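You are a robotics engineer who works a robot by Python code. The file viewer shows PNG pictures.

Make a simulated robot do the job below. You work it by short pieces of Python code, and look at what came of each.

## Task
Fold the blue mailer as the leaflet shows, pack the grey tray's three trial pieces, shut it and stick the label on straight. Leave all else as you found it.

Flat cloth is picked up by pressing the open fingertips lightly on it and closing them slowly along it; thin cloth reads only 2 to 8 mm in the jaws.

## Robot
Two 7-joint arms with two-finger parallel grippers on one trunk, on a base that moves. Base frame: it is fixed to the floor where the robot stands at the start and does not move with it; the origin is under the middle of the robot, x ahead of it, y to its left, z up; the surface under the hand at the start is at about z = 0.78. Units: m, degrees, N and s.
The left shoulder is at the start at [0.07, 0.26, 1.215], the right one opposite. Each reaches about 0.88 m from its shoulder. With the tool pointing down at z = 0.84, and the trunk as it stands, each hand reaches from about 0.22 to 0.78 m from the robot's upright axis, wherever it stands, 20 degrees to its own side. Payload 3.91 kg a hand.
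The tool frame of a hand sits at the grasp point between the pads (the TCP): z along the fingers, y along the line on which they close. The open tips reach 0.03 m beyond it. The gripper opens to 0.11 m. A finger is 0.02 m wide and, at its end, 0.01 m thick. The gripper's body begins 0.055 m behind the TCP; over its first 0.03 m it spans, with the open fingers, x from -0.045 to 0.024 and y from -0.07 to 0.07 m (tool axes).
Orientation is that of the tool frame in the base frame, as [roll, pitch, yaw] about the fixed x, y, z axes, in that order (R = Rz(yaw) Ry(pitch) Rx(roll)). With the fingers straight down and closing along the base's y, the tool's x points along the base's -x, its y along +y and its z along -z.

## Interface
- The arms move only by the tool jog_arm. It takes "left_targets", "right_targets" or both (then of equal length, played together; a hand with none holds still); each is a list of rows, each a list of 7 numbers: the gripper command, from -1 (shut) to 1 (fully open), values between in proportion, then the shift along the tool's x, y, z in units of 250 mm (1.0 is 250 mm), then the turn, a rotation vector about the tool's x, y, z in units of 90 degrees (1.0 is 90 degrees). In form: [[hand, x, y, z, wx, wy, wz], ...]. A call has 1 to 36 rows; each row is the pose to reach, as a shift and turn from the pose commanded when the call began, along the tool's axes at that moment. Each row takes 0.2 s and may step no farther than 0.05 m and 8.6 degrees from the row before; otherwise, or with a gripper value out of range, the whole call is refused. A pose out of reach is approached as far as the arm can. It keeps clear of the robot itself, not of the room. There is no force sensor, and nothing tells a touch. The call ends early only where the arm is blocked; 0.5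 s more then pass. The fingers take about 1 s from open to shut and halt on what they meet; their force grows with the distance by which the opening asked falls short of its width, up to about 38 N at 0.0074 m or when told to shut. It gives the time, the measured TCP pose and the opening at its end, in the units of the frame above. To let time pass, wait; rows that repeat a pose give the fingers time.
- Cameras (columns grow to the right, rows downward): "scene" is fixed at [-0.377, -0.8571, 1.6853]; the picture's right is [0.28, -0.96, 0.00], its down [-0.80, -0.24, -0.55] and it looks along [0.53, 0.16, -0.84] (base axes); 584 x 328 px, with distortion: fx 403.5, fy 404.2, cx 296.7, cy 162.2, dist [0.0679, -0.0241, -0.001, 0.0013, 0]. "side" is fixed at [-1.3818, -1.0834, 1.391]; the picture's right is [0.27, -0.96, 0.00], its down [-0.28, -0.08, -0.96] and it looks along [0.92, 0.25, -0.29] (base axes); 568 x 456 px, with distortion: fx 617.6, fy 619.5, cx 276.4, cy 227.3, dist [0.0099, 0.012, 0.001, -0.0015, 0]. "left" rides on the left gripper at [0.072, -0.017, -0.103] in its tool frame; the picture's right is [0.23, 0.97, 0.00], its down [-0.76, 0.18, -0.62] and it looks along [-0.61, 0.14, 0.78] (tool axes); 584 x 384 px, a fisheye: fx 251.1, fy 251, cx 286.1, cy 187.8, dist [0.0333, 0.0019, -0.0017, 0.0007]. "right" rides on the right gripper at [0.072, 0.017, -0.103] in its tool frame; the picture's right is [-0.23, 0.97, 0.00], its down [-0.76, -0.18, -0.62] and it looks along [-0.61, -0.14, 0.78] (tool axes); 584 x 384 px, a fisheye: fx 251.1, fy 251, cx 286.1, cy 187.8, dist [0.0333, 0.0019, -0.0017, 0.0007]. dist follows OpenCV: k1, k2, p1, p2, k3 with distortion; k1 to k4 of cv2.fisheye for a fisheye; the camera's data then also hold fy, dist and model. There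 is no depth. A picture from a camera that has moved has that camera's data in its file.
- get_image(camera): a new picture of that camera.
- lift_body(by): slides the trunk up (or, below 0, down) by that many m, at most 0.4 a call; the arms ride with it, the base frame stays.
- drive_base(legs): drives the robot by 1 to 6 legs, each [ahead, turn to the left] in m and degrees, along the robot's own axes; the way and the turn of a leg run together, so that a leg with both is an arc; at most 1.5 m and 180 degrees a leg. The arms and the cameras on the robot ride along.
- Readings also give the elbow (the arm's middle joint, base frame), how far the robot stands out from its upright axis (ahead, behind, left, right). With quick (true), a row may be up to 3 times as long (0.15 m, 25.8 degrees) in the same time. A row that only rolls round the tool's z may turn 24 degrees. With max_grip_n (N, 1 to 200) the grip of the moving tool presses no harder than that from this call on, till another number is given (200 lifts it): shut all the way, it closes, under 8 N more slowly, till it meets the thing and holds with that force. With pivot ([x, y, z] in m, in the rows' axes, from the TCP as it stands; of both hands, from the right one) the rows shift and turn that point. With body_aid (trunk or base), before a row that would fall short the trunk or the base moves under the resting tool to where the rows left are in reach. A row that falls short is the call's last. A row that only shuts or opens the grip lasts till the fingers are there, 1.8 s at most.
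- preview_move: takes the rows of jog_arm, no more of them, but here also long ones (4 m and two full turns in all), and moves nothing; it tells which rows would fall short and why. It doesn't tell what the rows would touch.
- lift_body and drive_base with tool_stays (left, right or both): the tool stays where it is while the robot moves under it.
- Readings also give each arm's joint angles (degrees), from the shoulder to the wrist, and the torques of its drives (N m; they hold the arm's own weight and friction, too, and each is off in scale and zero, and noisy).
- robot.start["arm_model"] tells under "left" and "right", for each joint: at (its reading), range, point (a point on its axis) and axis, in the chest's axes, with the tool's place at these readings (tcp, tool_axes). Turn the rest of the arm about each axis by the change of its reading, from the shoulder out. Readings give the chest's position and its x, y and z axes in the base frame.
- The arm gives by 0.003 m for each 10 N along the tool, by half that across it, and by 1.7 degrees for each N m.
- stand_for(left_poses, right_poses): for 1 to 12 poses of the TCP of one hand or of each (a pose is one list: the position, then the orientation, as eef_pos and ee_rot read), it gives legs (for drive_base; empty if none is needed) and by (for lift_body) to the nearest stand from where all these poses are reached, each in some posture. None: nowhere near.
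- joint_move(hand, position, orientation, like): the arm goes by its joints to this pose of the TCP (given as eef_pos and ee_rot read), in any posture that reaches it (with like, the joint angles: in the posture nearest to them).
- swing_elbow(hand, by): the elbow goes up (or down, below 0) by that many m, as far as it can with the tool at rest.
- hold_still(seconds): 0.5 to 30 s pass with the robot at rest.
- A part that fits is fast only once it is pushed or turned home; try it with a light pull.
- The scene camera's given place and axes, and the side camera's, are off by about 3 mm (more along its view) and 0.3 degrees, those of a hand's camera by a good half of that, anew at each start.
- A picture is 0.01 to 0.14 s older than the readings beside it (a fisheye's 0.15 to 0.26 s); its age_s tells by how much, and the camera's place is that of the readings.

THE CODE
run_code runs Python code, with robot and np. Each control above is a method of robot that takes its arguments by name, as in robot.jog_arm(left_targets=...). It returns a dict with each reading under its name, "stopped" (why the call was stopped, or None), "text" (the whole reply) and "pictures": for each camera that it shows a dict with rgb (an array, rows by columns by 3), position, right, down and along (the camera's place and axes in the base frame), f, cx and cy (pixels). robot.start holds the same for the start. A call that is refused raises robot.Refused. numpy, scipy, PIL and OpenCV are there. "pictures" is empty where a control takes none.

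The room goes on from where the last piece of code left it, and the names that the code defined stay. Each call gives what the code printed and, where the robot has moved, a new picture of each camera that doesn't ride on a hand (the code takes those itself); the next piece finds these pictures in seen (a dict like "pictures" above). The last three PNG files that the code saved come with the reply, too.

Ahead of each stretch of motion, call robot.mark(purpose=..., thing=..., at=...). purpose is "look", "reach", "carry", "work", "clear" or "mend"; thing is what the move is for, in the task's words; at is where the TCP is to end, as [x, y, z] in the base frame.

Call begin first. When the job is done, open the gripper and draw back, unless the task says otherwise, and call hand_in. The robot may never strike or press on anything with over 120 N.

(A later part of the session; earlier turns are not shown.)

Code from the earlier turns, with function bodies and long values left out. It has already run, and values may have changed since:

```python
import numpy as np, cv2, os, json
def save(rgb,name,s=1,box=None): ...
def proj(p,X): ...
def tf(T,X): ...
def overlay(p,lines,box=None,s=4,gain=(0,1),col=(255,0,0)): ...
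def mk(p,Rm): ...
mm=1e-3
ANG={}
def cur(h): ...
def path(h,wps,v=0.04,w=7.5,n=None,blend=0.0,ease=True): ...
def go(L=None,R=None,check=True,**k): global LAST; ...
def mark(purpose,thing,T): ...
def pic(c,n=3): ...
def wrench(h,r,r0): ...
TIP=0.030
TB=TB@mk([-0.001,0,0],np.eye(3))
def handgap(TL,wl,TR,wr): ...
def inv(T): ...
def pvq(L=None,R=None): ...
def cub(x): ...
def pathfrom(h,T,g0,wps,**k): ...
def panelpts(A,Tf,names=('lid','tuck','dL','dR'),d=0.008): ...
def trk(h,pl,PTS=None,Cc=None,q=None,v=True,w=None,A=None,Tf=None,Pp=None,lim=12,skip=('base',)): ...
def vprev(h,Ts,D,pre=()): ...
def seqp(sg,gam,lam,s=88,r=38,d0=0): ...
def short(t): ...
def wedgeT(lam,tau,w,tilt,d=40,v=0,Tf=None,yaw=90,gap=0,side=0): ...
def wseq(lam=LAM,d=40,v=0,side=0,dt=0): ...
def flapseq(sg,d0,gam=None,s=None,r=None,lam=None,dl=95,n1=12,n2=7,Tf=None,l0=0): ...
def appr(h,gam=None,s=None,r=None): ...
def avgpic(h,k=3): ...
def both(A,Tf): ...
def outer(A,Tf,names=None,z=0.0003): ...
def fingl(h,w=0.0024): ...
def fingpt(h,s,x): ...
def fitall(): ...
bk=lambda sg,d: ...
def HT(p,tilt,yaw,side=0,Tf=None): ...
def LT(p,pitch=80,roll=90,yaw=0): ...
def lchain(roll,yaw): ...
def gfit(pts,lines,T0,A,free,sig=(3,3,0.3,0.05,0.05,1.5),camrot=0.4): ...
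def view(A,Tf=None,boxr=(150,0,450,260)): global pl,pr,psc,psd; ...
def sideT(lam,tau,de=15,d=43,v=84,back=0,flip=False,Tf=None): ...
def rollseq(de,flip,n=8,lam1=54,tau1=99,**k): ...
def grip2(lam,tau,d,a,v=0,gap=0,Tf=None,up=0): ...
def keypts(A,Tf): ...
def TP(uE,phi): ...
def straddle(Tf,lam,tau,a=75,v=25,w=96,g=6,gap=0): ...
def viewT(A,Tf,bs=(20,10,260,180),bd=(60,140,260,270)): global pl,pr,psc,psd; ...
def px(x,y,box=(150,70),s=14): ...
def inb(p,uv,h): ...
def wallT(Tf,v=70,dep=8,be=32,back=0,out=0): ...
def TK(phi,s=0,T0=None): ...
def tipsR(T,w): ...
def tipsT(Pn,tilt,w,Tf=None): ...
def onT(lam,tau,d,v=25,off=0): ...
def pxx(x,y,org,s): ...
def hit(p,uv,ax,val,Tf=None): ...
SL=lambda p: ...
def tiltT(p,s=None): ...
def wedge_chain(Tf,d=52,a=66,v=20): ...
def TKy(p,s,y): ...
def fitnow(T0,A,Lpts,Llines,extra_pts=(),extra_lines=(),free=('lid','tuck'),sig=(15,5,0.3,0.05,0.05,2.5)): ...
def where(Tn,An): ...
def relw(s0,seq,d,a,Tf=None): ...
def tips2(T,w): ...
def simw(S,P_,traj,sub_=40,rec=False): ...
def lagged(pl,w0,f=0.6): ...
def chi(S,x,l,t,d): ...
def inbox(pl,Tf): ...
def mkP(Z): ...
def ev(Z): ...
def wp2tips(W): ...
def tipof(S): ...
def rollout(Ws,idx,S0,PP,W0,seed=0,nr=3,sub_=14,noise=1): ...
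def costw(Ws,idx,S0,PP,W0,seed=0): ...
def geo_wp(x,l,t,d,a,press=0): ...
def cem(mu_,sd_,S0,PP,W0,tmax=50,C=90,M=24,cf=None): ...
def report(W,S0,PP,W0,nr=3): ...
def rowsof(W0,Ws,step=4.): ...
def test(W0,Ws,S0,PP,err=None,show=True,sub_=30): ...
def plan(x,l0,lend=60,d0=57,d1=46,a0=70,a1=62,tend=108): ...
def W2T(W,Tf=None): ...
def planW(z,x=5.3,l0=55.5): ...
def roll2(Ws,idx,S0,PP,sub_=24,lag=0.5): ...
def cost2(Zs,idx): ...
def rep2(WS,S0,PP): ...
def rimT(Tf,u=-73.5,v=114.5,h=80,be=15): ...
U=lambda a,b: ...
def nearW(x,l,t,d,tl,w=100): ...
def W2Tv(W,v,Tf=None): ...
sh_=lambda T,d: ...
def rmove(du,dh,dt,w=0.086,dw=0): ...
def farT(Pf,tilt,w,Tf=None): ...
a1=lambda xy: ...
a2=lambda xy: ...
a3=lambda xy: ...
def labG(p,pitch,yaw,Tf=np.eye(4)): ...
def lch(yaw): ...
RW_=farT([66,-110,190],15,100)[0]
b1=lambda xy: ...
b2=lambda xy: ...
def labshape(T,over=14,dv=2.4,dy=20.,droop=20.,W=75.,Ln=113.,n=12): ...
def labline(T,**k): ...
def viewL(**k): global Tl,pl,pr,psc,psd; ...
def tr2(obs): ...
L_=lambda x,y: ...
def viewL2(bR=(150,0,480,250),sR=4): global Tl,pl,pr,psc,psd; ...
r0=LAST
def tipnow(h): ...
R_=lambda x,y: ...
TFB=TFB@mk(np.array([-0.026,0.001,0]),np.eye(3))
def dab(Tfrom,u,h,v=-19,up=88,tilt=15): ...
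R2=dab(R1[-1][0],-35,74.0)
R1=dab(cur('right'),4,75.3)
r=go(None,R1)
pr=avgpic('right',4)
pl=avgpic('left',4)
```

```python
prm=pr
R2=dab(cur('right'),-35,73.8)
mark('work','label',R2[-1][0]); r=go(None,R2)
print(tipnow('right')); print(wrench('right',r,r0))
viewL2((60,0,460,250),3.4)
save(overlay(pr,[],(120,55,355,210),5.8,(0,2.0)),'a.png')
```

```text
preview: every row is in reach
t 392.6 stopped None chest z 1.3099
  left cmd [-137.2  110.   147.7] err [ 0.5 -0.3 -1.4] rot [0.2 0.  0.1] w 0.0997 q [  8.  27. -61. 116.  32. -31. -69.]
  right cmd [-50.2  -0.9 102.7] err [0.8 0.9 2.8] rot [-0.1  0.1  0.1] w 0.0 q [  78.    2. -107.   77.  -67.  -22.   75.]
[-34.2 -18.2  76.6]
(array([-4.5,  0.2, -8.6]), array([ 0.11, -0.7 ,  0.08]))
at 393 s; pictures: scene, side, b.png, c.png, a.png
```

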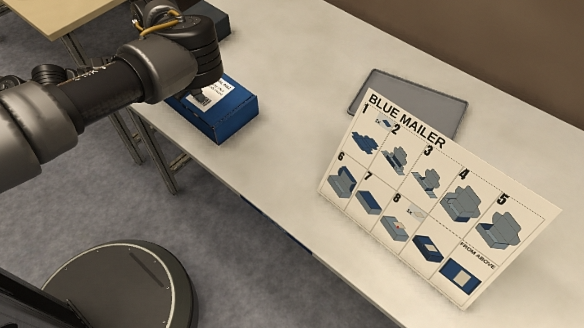

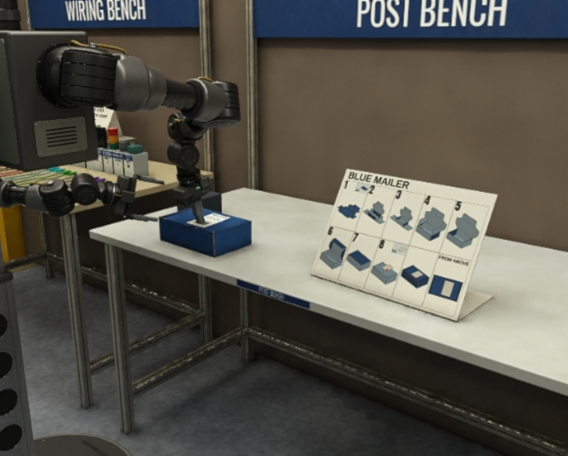

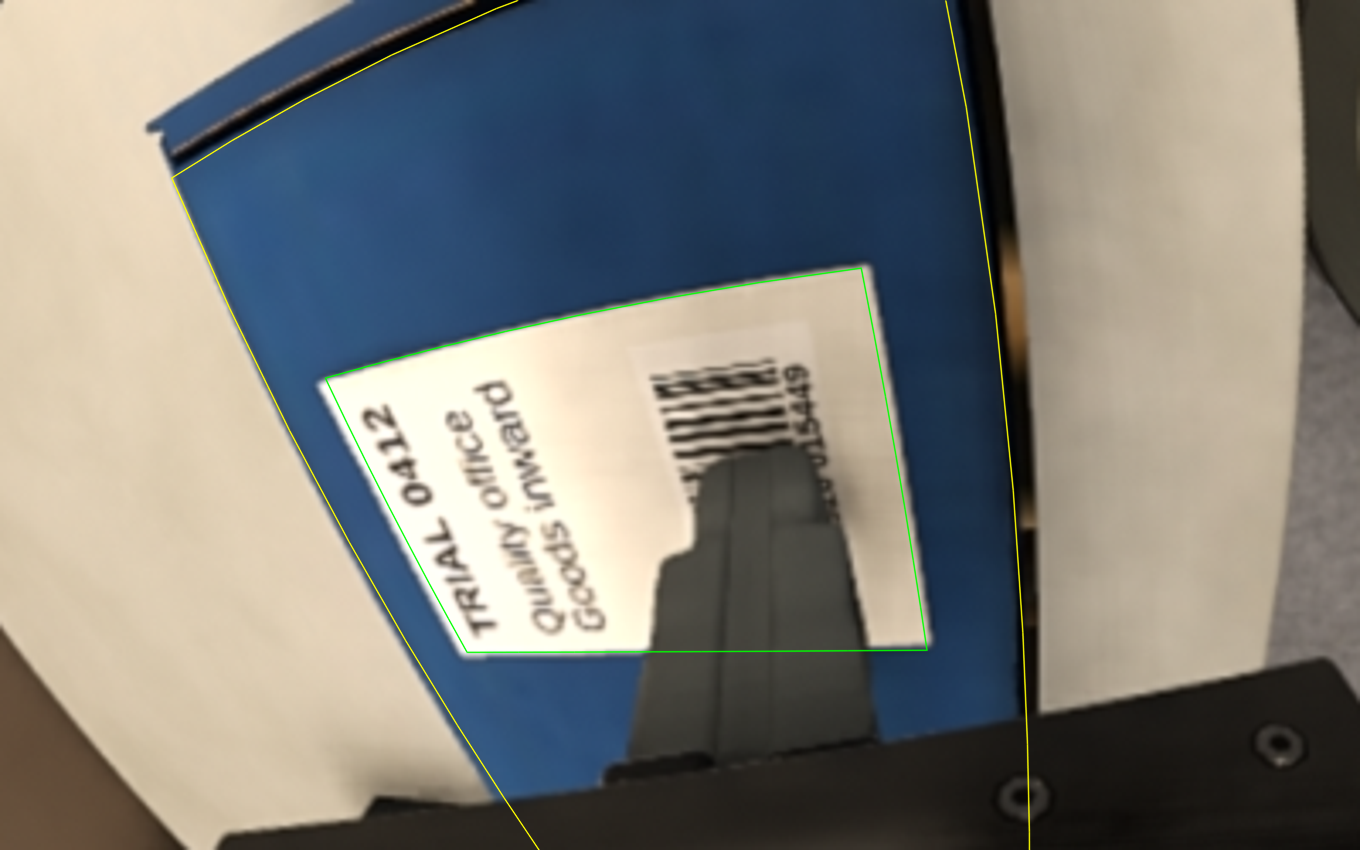

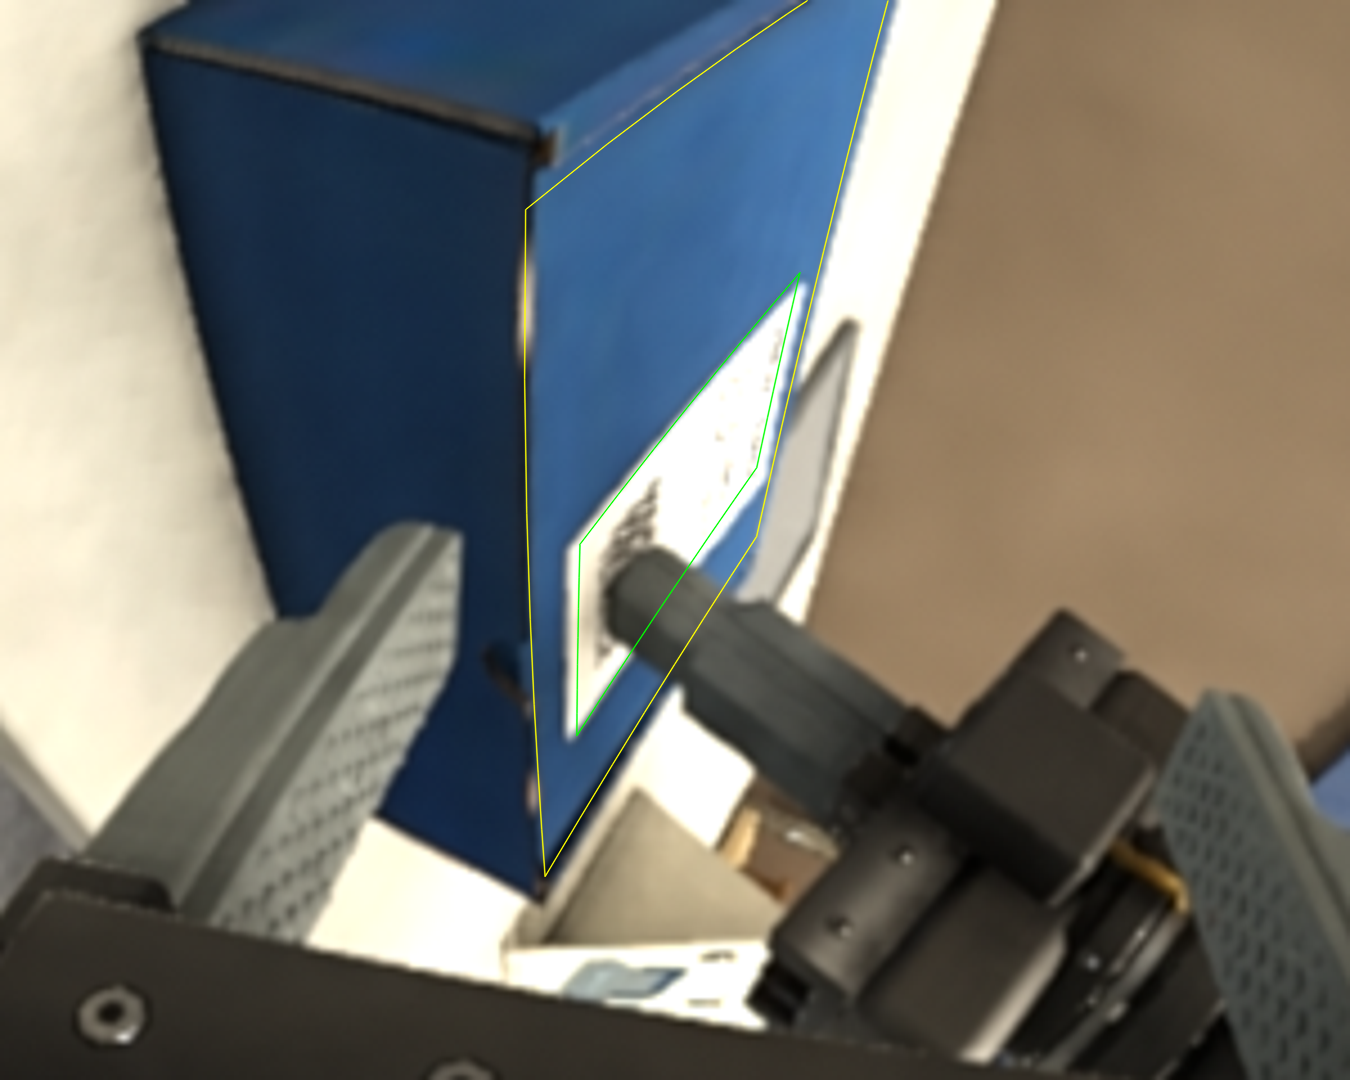

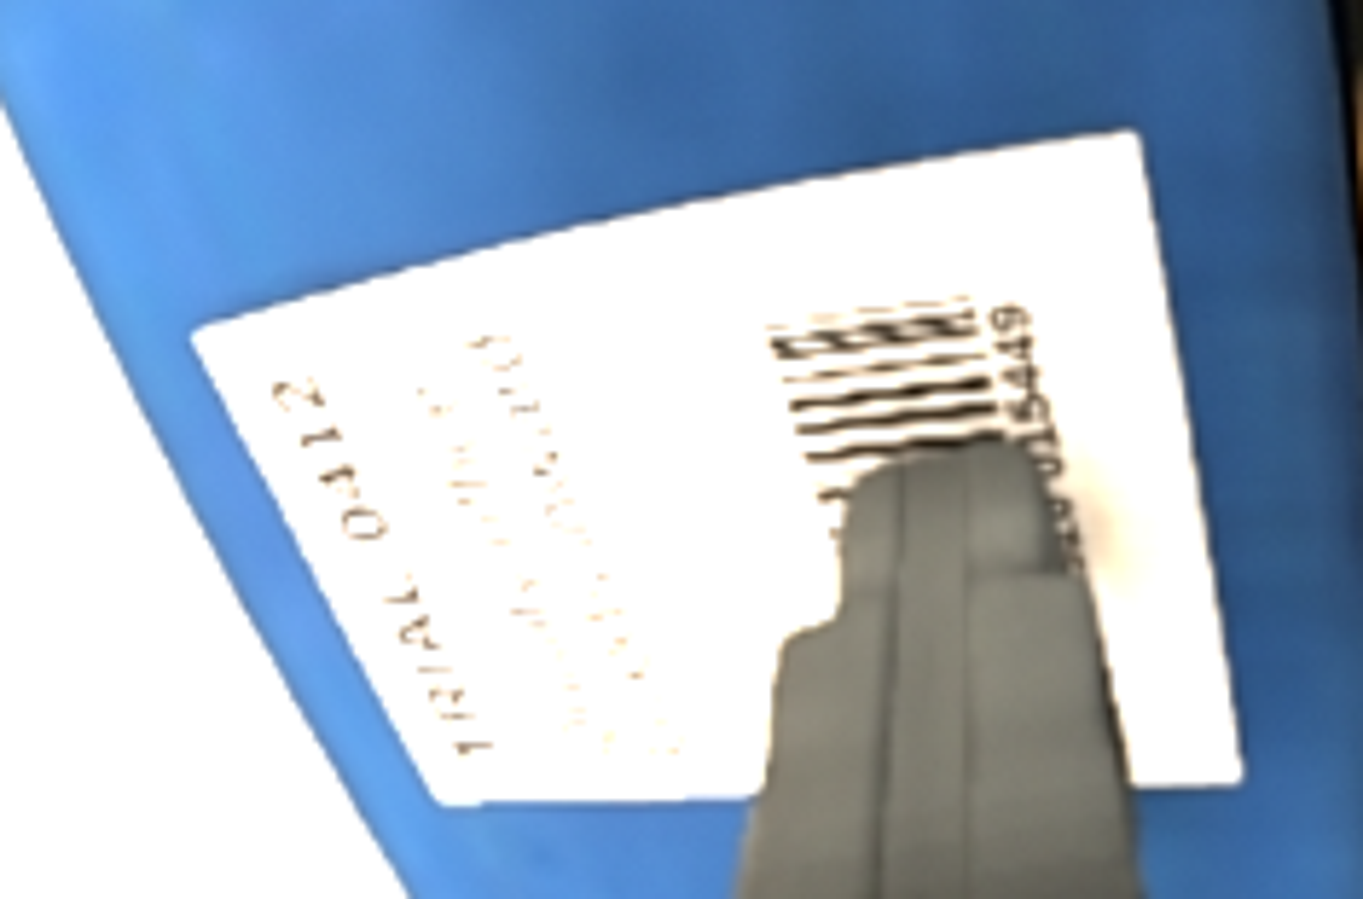

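```python
from scipy.ndimage import map_coordinates
def rect(p,h=76.5,u=(-85,80),v=(-75,35),s=6):
    U,V=np.meshgrid(np.arange(u[1],u[0],-1/s),np.arange(v[0],v[1],1/s))
    X=tf(TB@TFB,np.c_[U.ravel(),V.ravel(),np.full(U.size,h)]*mm); uv=proj(p,X)
    im=np.asarray(p['rgb'],float)
    return np.stack([map_coordinates(im[...,c],[uv[:,1],uv[:,0]],order=3).reshape(U.shape) for c in range(3)],-1)
pr=avgpic('right',6)
A_,B_r=rect(prm),rect(pr)
save(np.clip(np.vstack([A_,B_r])*np.array([1,1.6,1.5]),0,255),'a.png')
for nm,I in(('mid press',A_),('near press',B_r)):
    print(nm)
    for u in (52,46,40,30,20,10,0,-15,-30,-45,-55):
        c=int((80-u)*6); col=I[:,c-9:c+9].mean(1); e=np.argmax(col[:,0]>130)
        print(u,round(-75+e/6,1),(np.array([col[e-int(d*6),2] for d in (1.2,2,3,4,6,9)])/col[e-80,2]).round(2))
```

```text
mid press
52 -56.7 [0.76 0.9  0.94 0.97 0.98 0.99]
46 -56.7 [0.7  0.84 0.91 0.97 1.   1.  ]
40 -56.7 [0.7  0.84 0.91 0.97 1.01 1.  ]
30 -56.8 [0.76 0.89 0.95 0.97 0.98 0.98]
20 -56.8 [0.74 0.89 0.93 0.94 0.95 0.98]
10 -57.0 [0.73 0.89 0.9  0.91 0.92 0.97]
0 -57.0 [0.75 0.88 0.9  0.9  0.91 0.94]
-15 -57.2 [0.9  1.02 1.03 1.03 1.03 1.02]
-30 -57.2 [0.84 0.96 0.97 0.98 0.99 1.02]
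-45 -57.2 [0.79 0.93 0.94 0.94 0.96 0.98]
-55 -57.3 [0.84 0.96 0.96 0.97 0.98 0.99]
near press
52 -56.7 [0.79 0.9  0.94 0.97 0.98 1.  ]
46 -56.7 [0.78 0.87 0.93 0.96 0.99 0.99]
40 -56.7 [0.76 0.88 0.92 0.96 0.98 0.99]
30 -56.7 [0.74 0.85 0.91 0.95 0.98 0.99]
20 -56.8 [0.8  0.9  0.95 0.97 0.98 0.99]
10 -57.0 [0.83 0.94 0.96 0.97 0.97 0.98]
0 -57.0 [0.82 0.94 0.95 0.96 0.97 0.98]
-15 -57.0 [0.83 1.   1.04 1.05 1.04 1.02]
-30 -57.2 [0.8  0.94 0.95 0.95 0.95 0.98]
-45 -57.2 [0.78 0.9  0.92 0.93 0.95 0.98]
-55 -57.2 [0.78 0.91 0.93 0.94 0.96 0.98]
at 393 s; pictures: a.png
```

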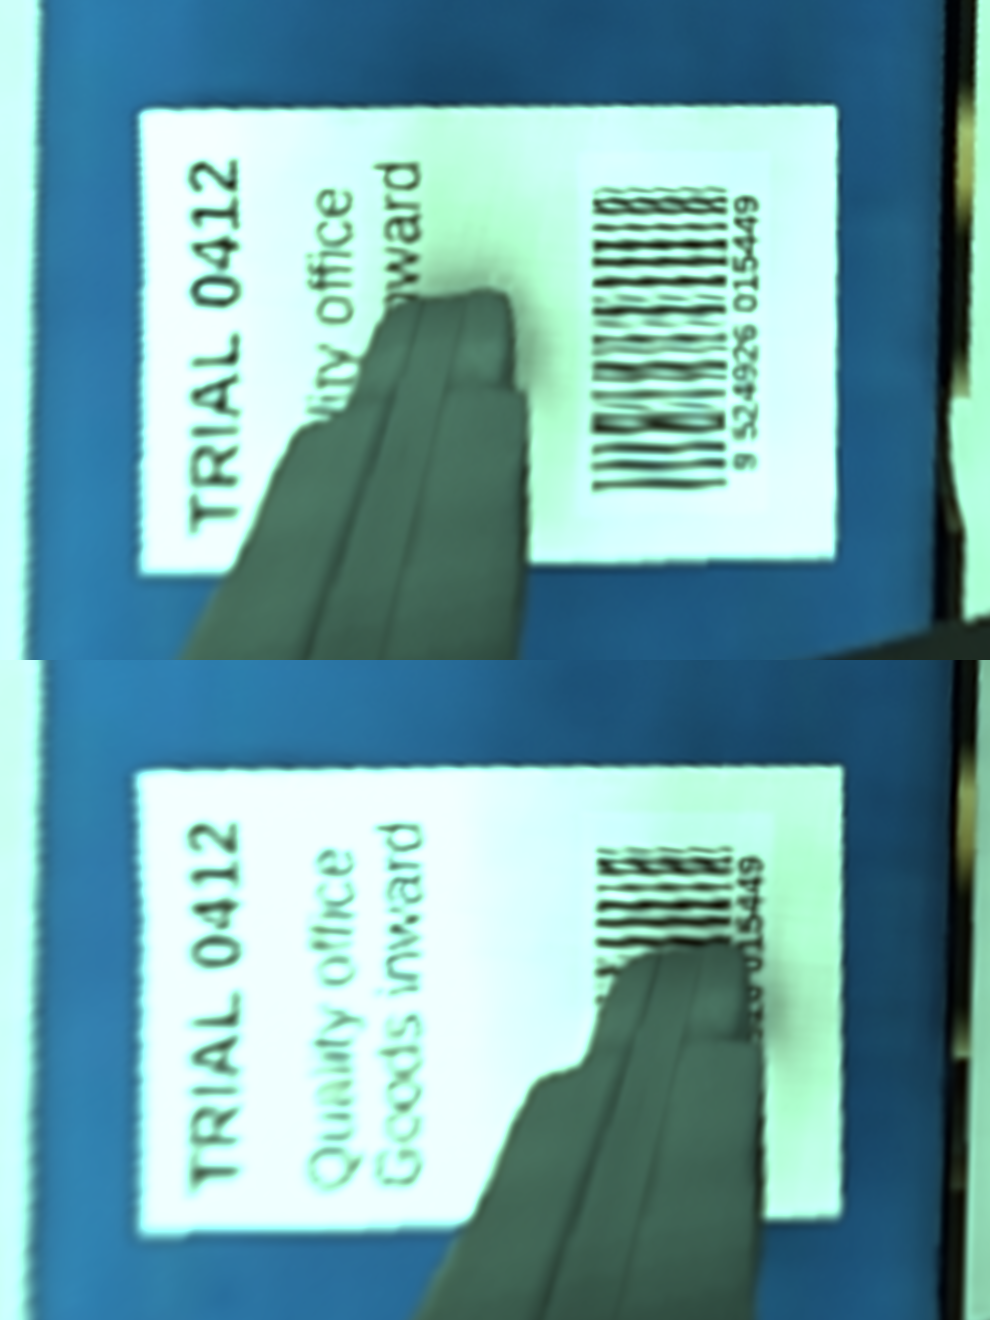

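```python
wp=[(tipsT([-35,-19,86],15,0),0,0.007),(tipsT([8,-25,94],15,0),0,0.025),(tipsT([51,-31,87],15,0),0,0.025),(tipsT([51,-31,75.3],15,0),0,0.005)]
R3=path('right',wp,blend=0.3); R3=R3+[R3[-1]]*2
print(len(R3)); trk('right',R3[::3],PTS=panelpts(ANG,TFB),lim=0)
mark('work','label',R3[-1][0]); r=go(None,R3)
print(tipnow('right')); print(wrench('right',r,r0))
viewL2((150,0,540,250),3.5)
def prof(p):
    I=rect(p)
    for u in (52,46,40,30,20,10,0,-15,-30,-45,-55):
        c=int((80-u)*6); col=I[:,c-9:c+9].mean(1); e=np.argmax(col[:,0]>130)
        print(u,round(-75+e/6,1),(np.array([col[e-int(d*6),2] for d in (1.2,2,3,4,6,9)])/col[e-80,2]).round(2))
    return I
pr=avgpic('right',5); I=prof(pr); save(overlay(pr,[],(230,50,490,205),5.2,(0,2.0)),'a.png')
```

```text
11
  [-50.  -1. 106.] [  78.    3. -107.   78.  -67.  -22.   75.] e 0.0 m 17 lid 172 leaf 319  f+/lid:-1 f-/lid:-1.1
  [-12.  -6. 122.] [  80.    2. -106.   70.  -66.  -17.   68.] e 0.0 m 18 lid 185 leaf 324  
  [ 36. -13. 111.] [  80.   -2. -108.   54.  -61.  -11.   57.] e 0.0 m 21 lid 173 leaf 335  
  [ 36. -13. 104.] [  79.   -2. -108.   53.  -61.  -11.   57.] e 0.0 m 21 lid 166 leaf 335  f+/lid:-0.8 f-/lid:-1.1
preview: every row is in reach
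t 394.9 stopped None chest z 1.311
  left cmd [-137.2  110.   147.7] err [ 0.1 -0.2 -1.9] rot [0.2 0.  0.1] w 0.0997 q [  8.  27. -61. 115.  32. -31. -69.]
  right cmd [ 35.8 -13.1 104.3] err [ 0.  -0.2  3.6] rot [-0.1  0.2  0.1] w 0.0 q [  79.   -2. -109.   53.  -61.  -10.   57.]
[ 50.9 -31.2  78.9]
(array([  4.6,   5.1, -13.7]), array([-1.12,  0.8 , -0.32]))
52 -56.2 [0.68 0.79 0.85 0.88 0.93 0.96]
46 -56.3 [0.63 0.78 0.82 0.86 0.92 0.95]
40 -56.3 [0.64 0.81 0.86 0.91 0.97 0.99]
30 -56.3 [0.65 0.81 0.87 0.92 0.95 0.96]
20 -56.7 [0.74 0.87 0.9  0.93 0.93 0.96]
10 -56.8 [0.72 0.88 0.91 0.92 0.95 0.98]
0 -57.0 [0.81 0.96 0.97 0.97 0.98 0.98]
-15 -57.2 [0.93 1.04 1.04 1.04 1.03 1.01]
-30 -57.3 [0.93 0.99 0.99 0.99 0.99 0.99]
-45 -57.3 [0.89 0.97 0.97 0.97 0.97 0.99]
-55 -57.5 [0.93 0.99 0.99 1.   1.   1.  ]
at 395 s; pictures: scene, side, b.png, c.png, a.png
```

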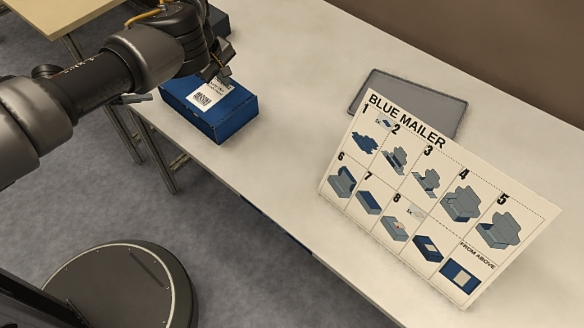

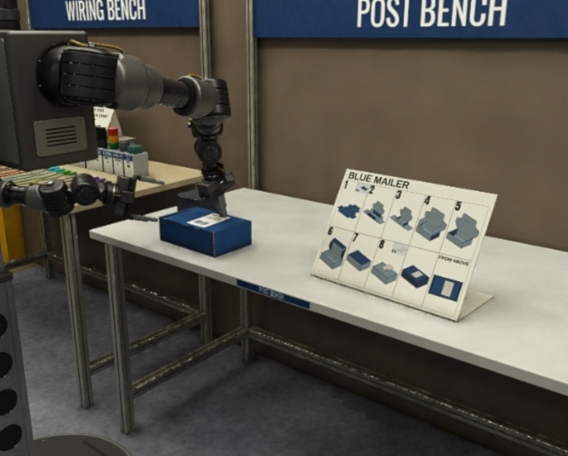

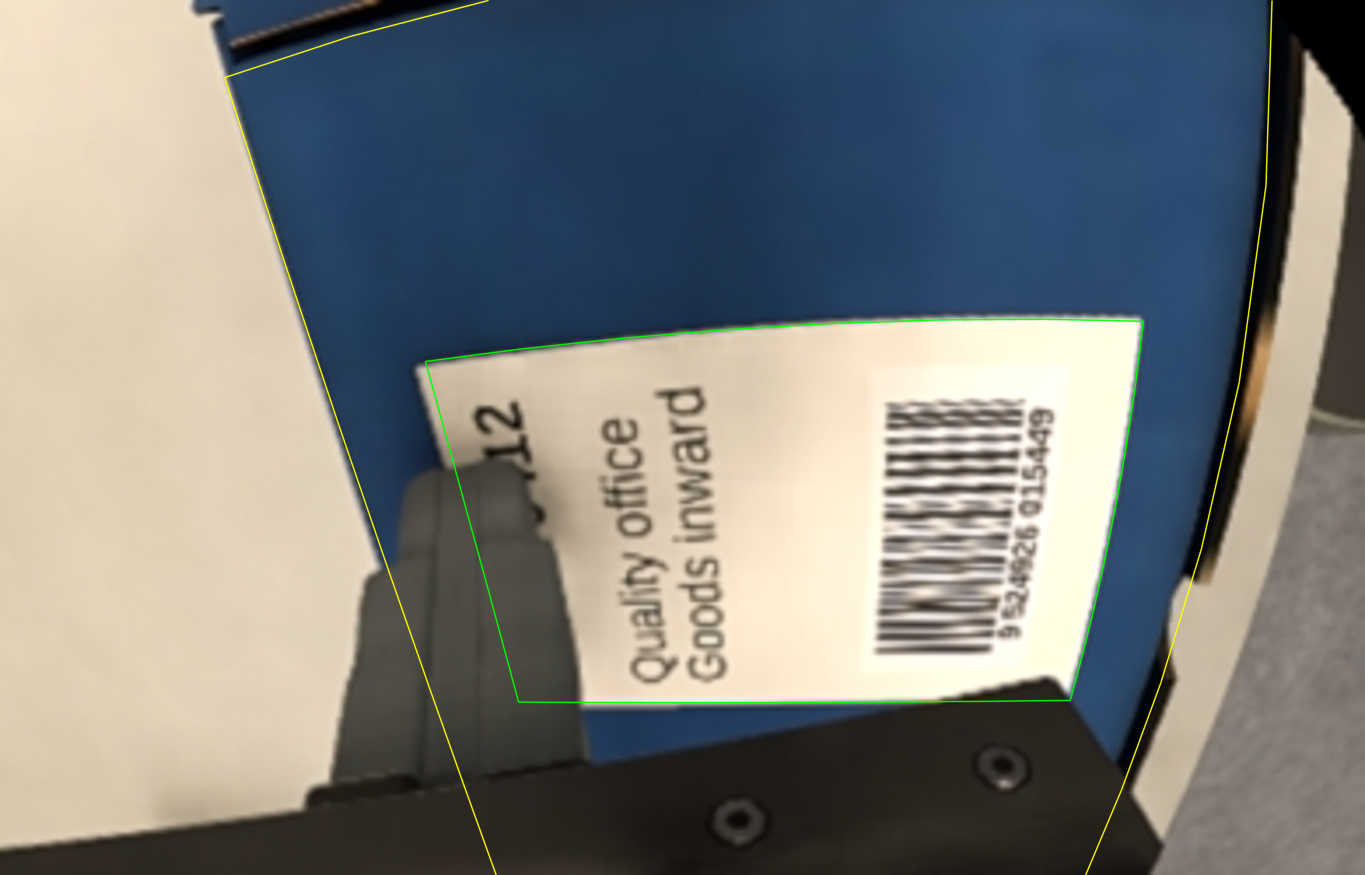

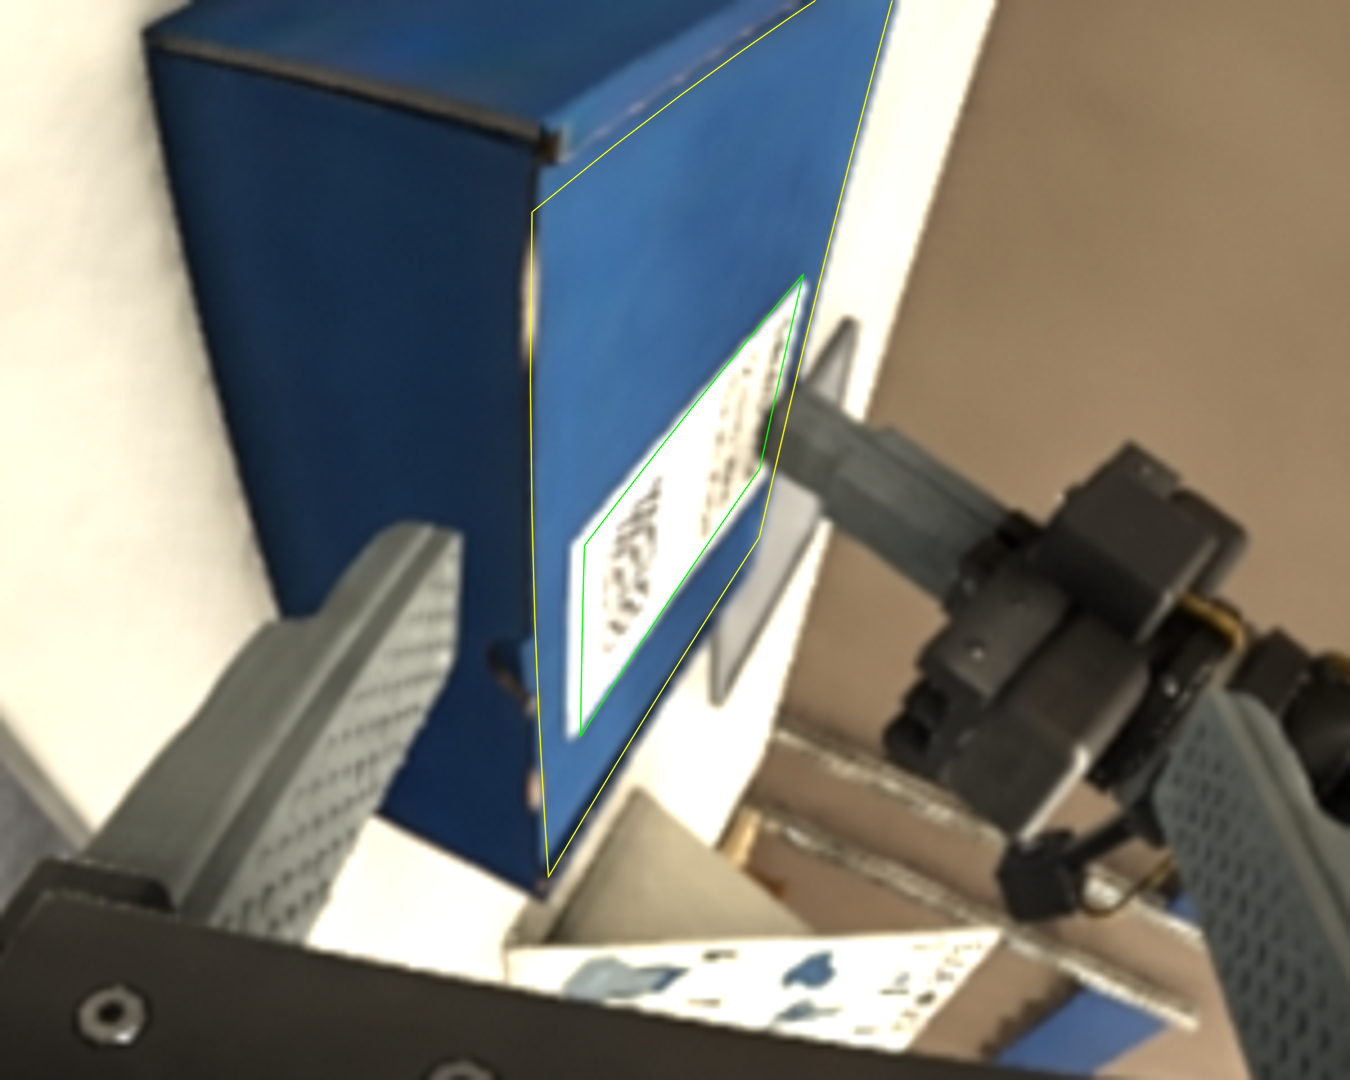

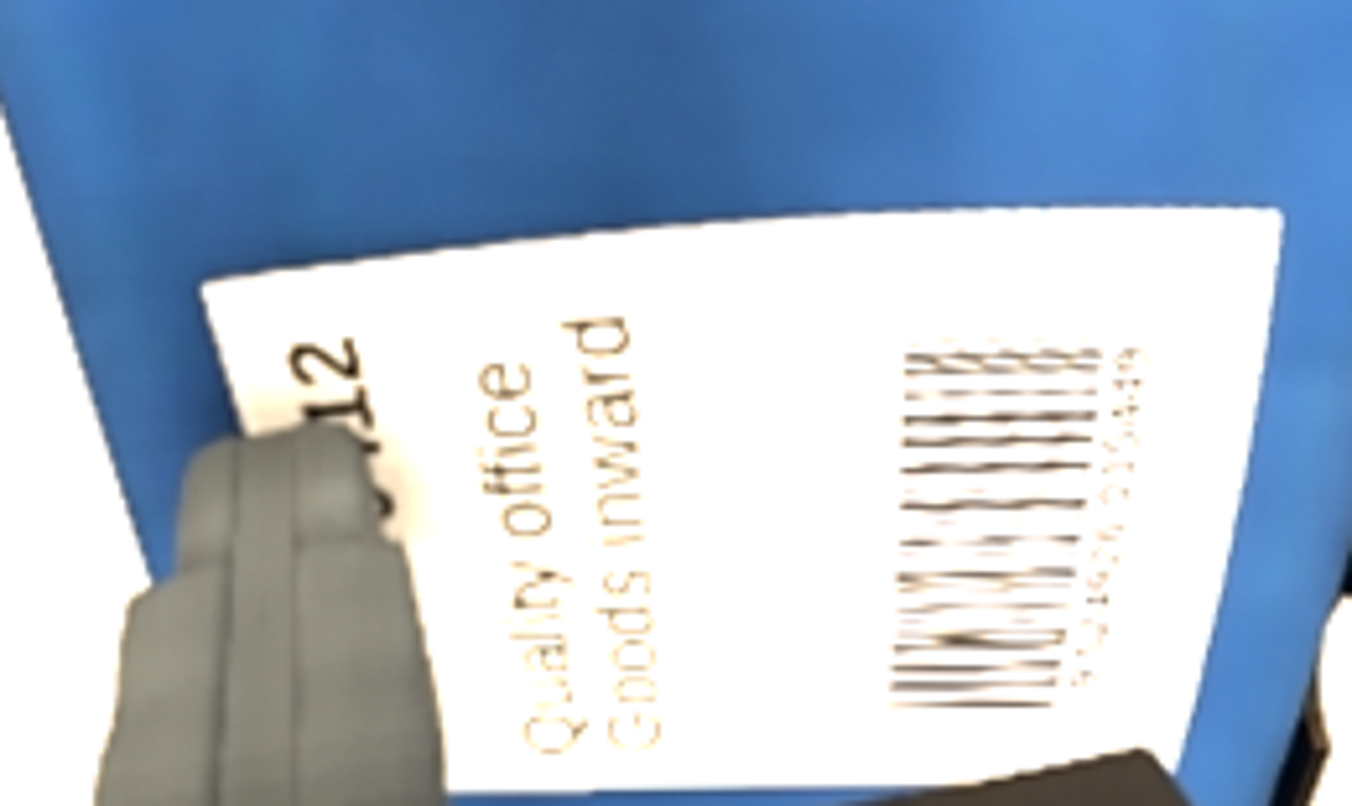

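```python
Rup=tipsT([49,-33,100],15,0)
Rend=RW_.copy(); Rend[:3,3]=np.array([-10,-130,250])*mm
R=path('right',[(Rup,0.0,0.012),(Rend,0.108,0.035)],blend=0.8)
Lend=labG([-125,150,225],22,-28,TFB)
L=path('left',[(Lend,0.108,0.03)],n=len(R))
print(len(R)); trk('right',R,PTS=panelpts(ANG,TFB)); trk('left',L,PTS=panelpts(ANG,TFB))
print([handgap(a[0],a[1],b[0],b[1]) for a,b in zip(L,R)]); print(pvq(L,R))
```

```text
9
  [ 35. -13. 110.] [  79.   -2. -109.   54.  -61.  -11.   57.] e 0.0 m 21 lid 171 leaf 335  f+/lid:-1 f-/lid:1.4
  [ 34. -15. 120.] [  80.   -1. -108.   56.  -62.  -11.   58.] e 0.0 m 22 lid 182 leaf 334  f+/lid:9.5 f-/lid:12
  [ 31. -22. 134.] [  82.    1. -107.   60.  -64.  -12.   60.] e 0.0 m 20 lid 196 leaf 330  
  [ 25. -38. 153.] [  84.    5. -105.   66.  -66.  -13.   62.] e 0.0 m 18 lid 215 leaf 322  
  [ 17. -59. 175.] [  86.    9. -104.   73.  -68.  -13.   65.] e 0.0 m 16 lid 237 leaf 311  
  [  9. -79. 196.] [  88.   13. -103.   80.  -70.  -13.   67.] e 0.0 m 14 lid 259 leaf 297  
  [  2. -99. 218.] [  90.   16. -103.   85.  -72.  -13.   69.] e 0.0 m 12 lid 283 leaf 285  
  [  -6. -120.  239.] [  93.   20. -102.   90.  -74.  -11.   70.] e 0.0 m 10 lid 306 leaf 274  
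  [ -10. -130.  250.] [  94.   22. -103.   92.  -74.  -11.   71.] e 0.0 m 10 lid 318 leaf 269  
  [-138.  115.  153.] [  8.  28. -61. 117.  31. -32. -68.] e 0.0 m 27 lid 224 leaf 543  
  [-141.  124.  164.] [  8.  30. -60. 120.  30. -34. -66.] e 0.0 m 24 lid 235 leaf 555  
  [-143.  133.  175.] [  9.  32. -60. 123.  29. -36. -65.] e 0.0 m 21 lid 246 leaf 567  
  [-146.  142.  186.] [  9.  34. -60. 125.  28. -38. -63.] e 0.0 m 19 lid 257 leaf 579  
  [-148.  151.  197.] [ 10.  36. -59. 128.  26. -40. -60.] e 0.0 m 16 lid 268 leaf 591  
  [-151.  160.  208.] [ 11.  39. -59. 130.  25. -41. -58.] e 0.0 m 14 lid 279 leaf 603  
  [-153.  169.  218.] [ 12.  41. -59. 132.  23. -43. -55.] e 0.0 m 12 lid 290 leaf 614  
  [-156.  178.  229.] [ 13.  44. -59. 134.  21. -44. -51.] e 0.0 m 10 lid 301 leaf 626  
  [-157.  182.  235.] [ 14.  46. -59. 135.  20. -45. -49.] e 0.0 m 9 lid 307 leaf 632  
[85, 93, 105, 124, 150, 177, 205, 233, 247]
every row is in reach
at 395 s; pictures: scene, side
```

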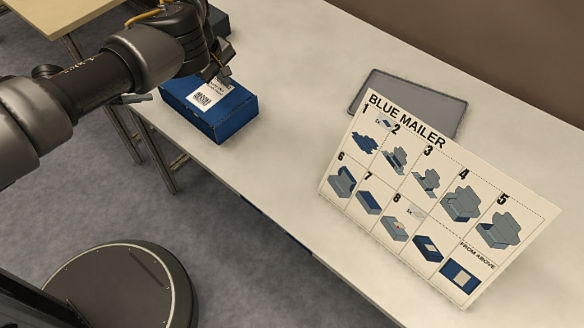

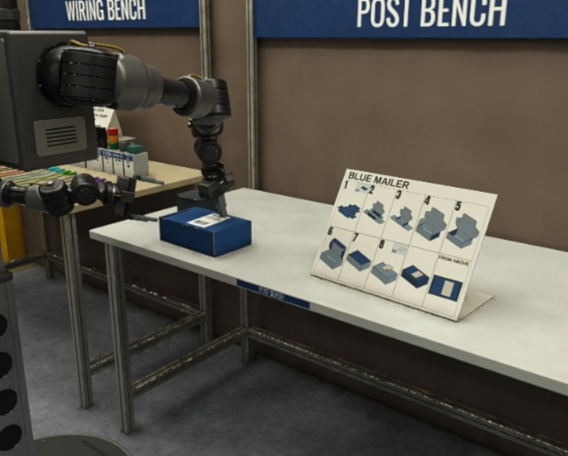

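```python
Rend[:3,3]=np.array([5,-120,250])*mm
R=path('right',[(Rup,0.0,0.012),(Rend,0.108,0.035)],blend=0.8)
Lend=labG([-118,150,220],20,-27,TFB)
L=path('left',[(Lend,0.108,0.03)],n=len(R))
mark('clear','blue mailer',Rend); r=go(L,R)
pl,pr,psd,psc=avgpic('left',3),avgpic('right',4),pic('side'),pic('scene')
save(np.clip(pr['rgb'],0,255),'a.png',2.3); save(np.clip(pl['rgb'],0,255),'b.png',2.3)
I=rect(pr,77,(-95,90),(-135,135),4); save(np.clip(np.rot90(I,-1)*1.2,0,255),'c.png')
```

```text
preview: every row is in reach
t 397.6 stopped None chest z 1.3096
  left cmd [-150.3  182.   228.9] err [-0.2 -0.9 -1.1] rot [ 0.2 -0.1  0. ] w 0.1065 q [ 12.  44. -58. 134.  24. -43. -54.]
  right cmd [   5. -120.  250.] err [ 0.9  0.4 -1.2] rot [-0.3  0.4 -0.1] w 0.1082 q [  96.   19. -106.   88.  -72.   -8.   70.]
at 398 s; pictures: scene, side, a.png, b.png, c.png
```

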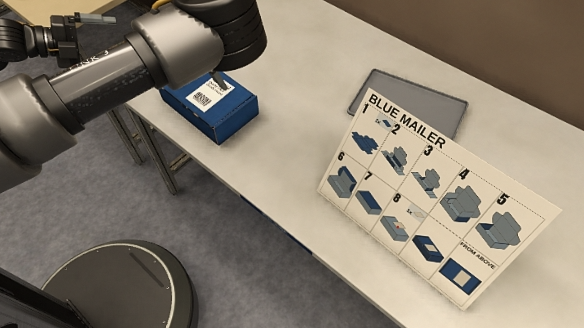

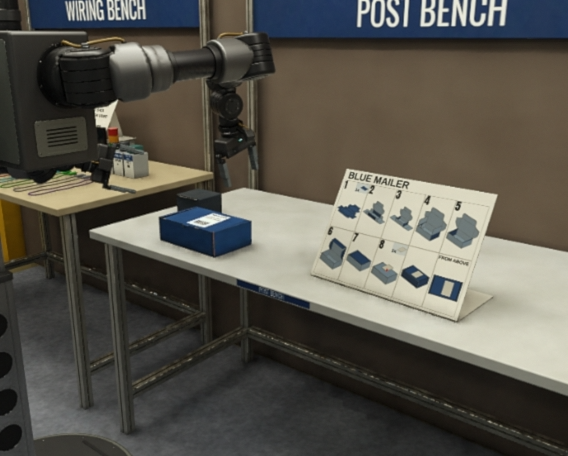

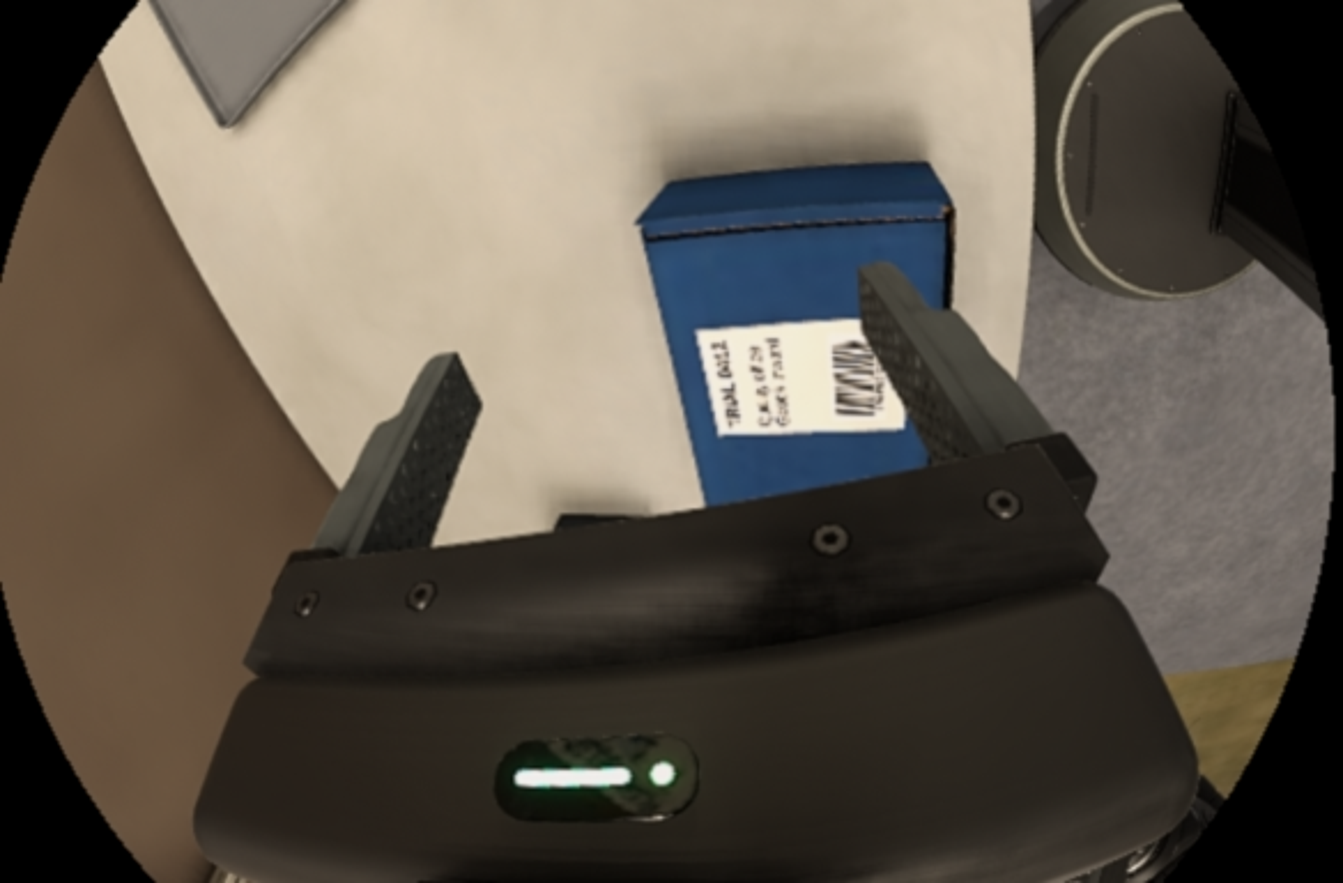

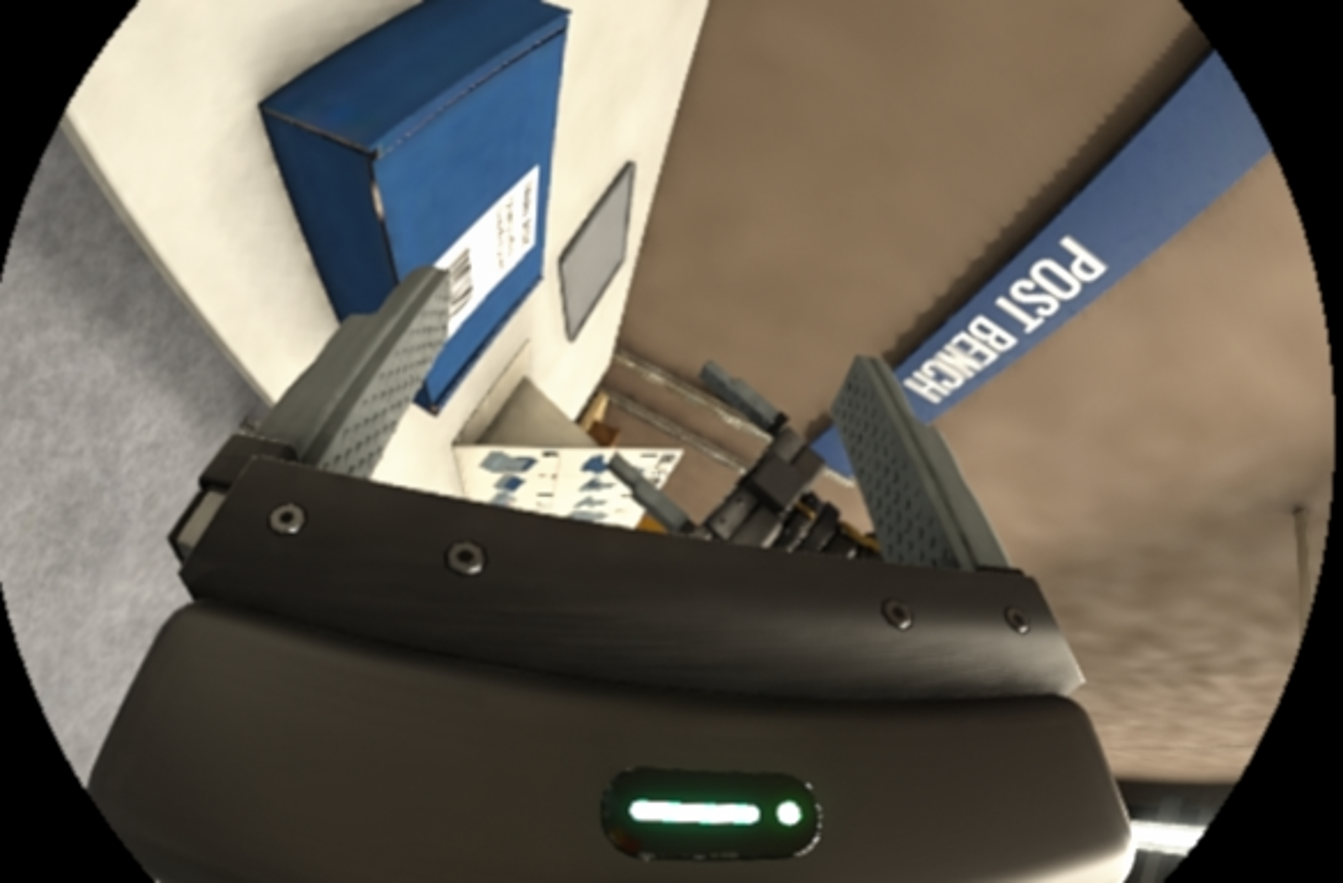

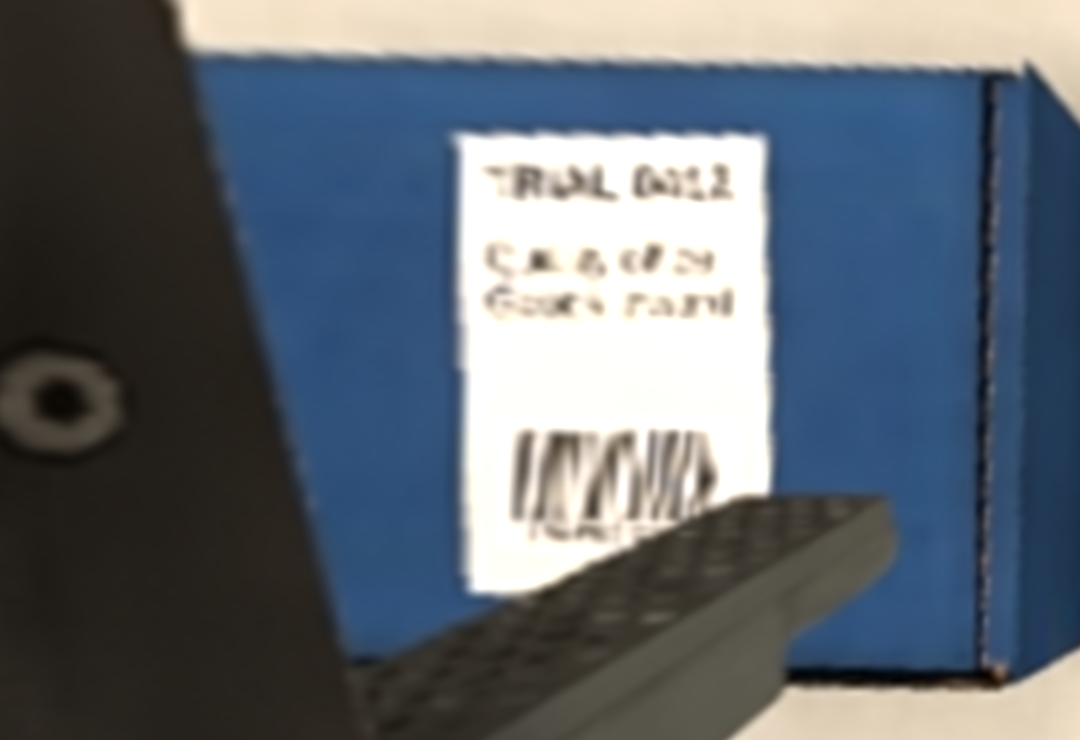

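```python
# skew from the close picture taken during the middle press (lid plane tilted 1.9 deg about the hinge)
def rect2(p,u=(-90,85),v=(-118,35),s=6):
    U,V=np.meshgrid(np.arange(u[1],u[0],-1/s),np.arange(v[0],v[1],1/s))
    H=77.6+(U-50)*np.tan(np.radians(1.9))
    uv=proj(p,tf(TB@TFB,np.c_[U.ravel(),V.ravel(),H.ravel()]*mm)); im=np.asarray(p['rgb'],float)
    return map_coordinates(im[...,0],[uv[:,1],uv[:,0]],order=1).reshape(U.shape),U[0],V[:,0]
I,Us,Vs=rect2(prm)
def edge(vals,xs,lo,hi):
    m=(xs>lo)&(xs<hi); g=np.abs(np.gradient(vals))[m]; g=np.where(g>.4*g.max(),g,0); return (g*xs[m]).sum()/g.sum()
def ang(pts): pts=np.array(pts); k=np.polyfit(pts[:,0],pts[:,1],1); return round(np.degrees(np.arctan(k[0])),2),round(pts[:,1].mean(),1)
rowsv=lambda a,b:[i for i in range(len(Vs)) if a<Vs[i]<b]
print('hinge',ang([(Vs[i],edge(I[i],Us,68,80)) for i in rowsv(-55,18)]))
print('label far',ang([(Vs[i],edge(I[i],Us,51,60)) for i in rowsv(-53,15)]))
print('label near',ang([(Vs[i],edge(I[i],Us,-65,-55)) for i in rowsv(-53,15)]))
print('label right (sign flipped)',ang([(-Us[j],edge(I[:,j],Vs,-62,-52)) for j in range(len(Us)) if -55<Us[j]<50]))
s0=robot.start['pictures']; p1,p2=pic('scene'),pic('side')
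save(np.vstack([np.asarray(s0['scene']['rgb']),np.clip(p1['rgb'],0,255)]),'a.png',2)
save(np.vstack([np.asarray(s0['side']['rgb'])[130:340,60:540],np.clip(p2['rgb'],0,255)[130:340,60:540]]),'b.png',2.8)
save(np.clip(p1['rgb'],0,255),'c.png',10,(375,200,510,305))
```

```text
hinge (np.float64(1.33), np.float64(73.1))
label far (np.float64(0.04), np.float64(55.2))
label near (np.float64(0.17), np.float64(-59.6))
label right (sign flipped) (np.float64(0.07), np.float64(-57.0))
at 398 s; pictures: a.png, b.png, c.png
```

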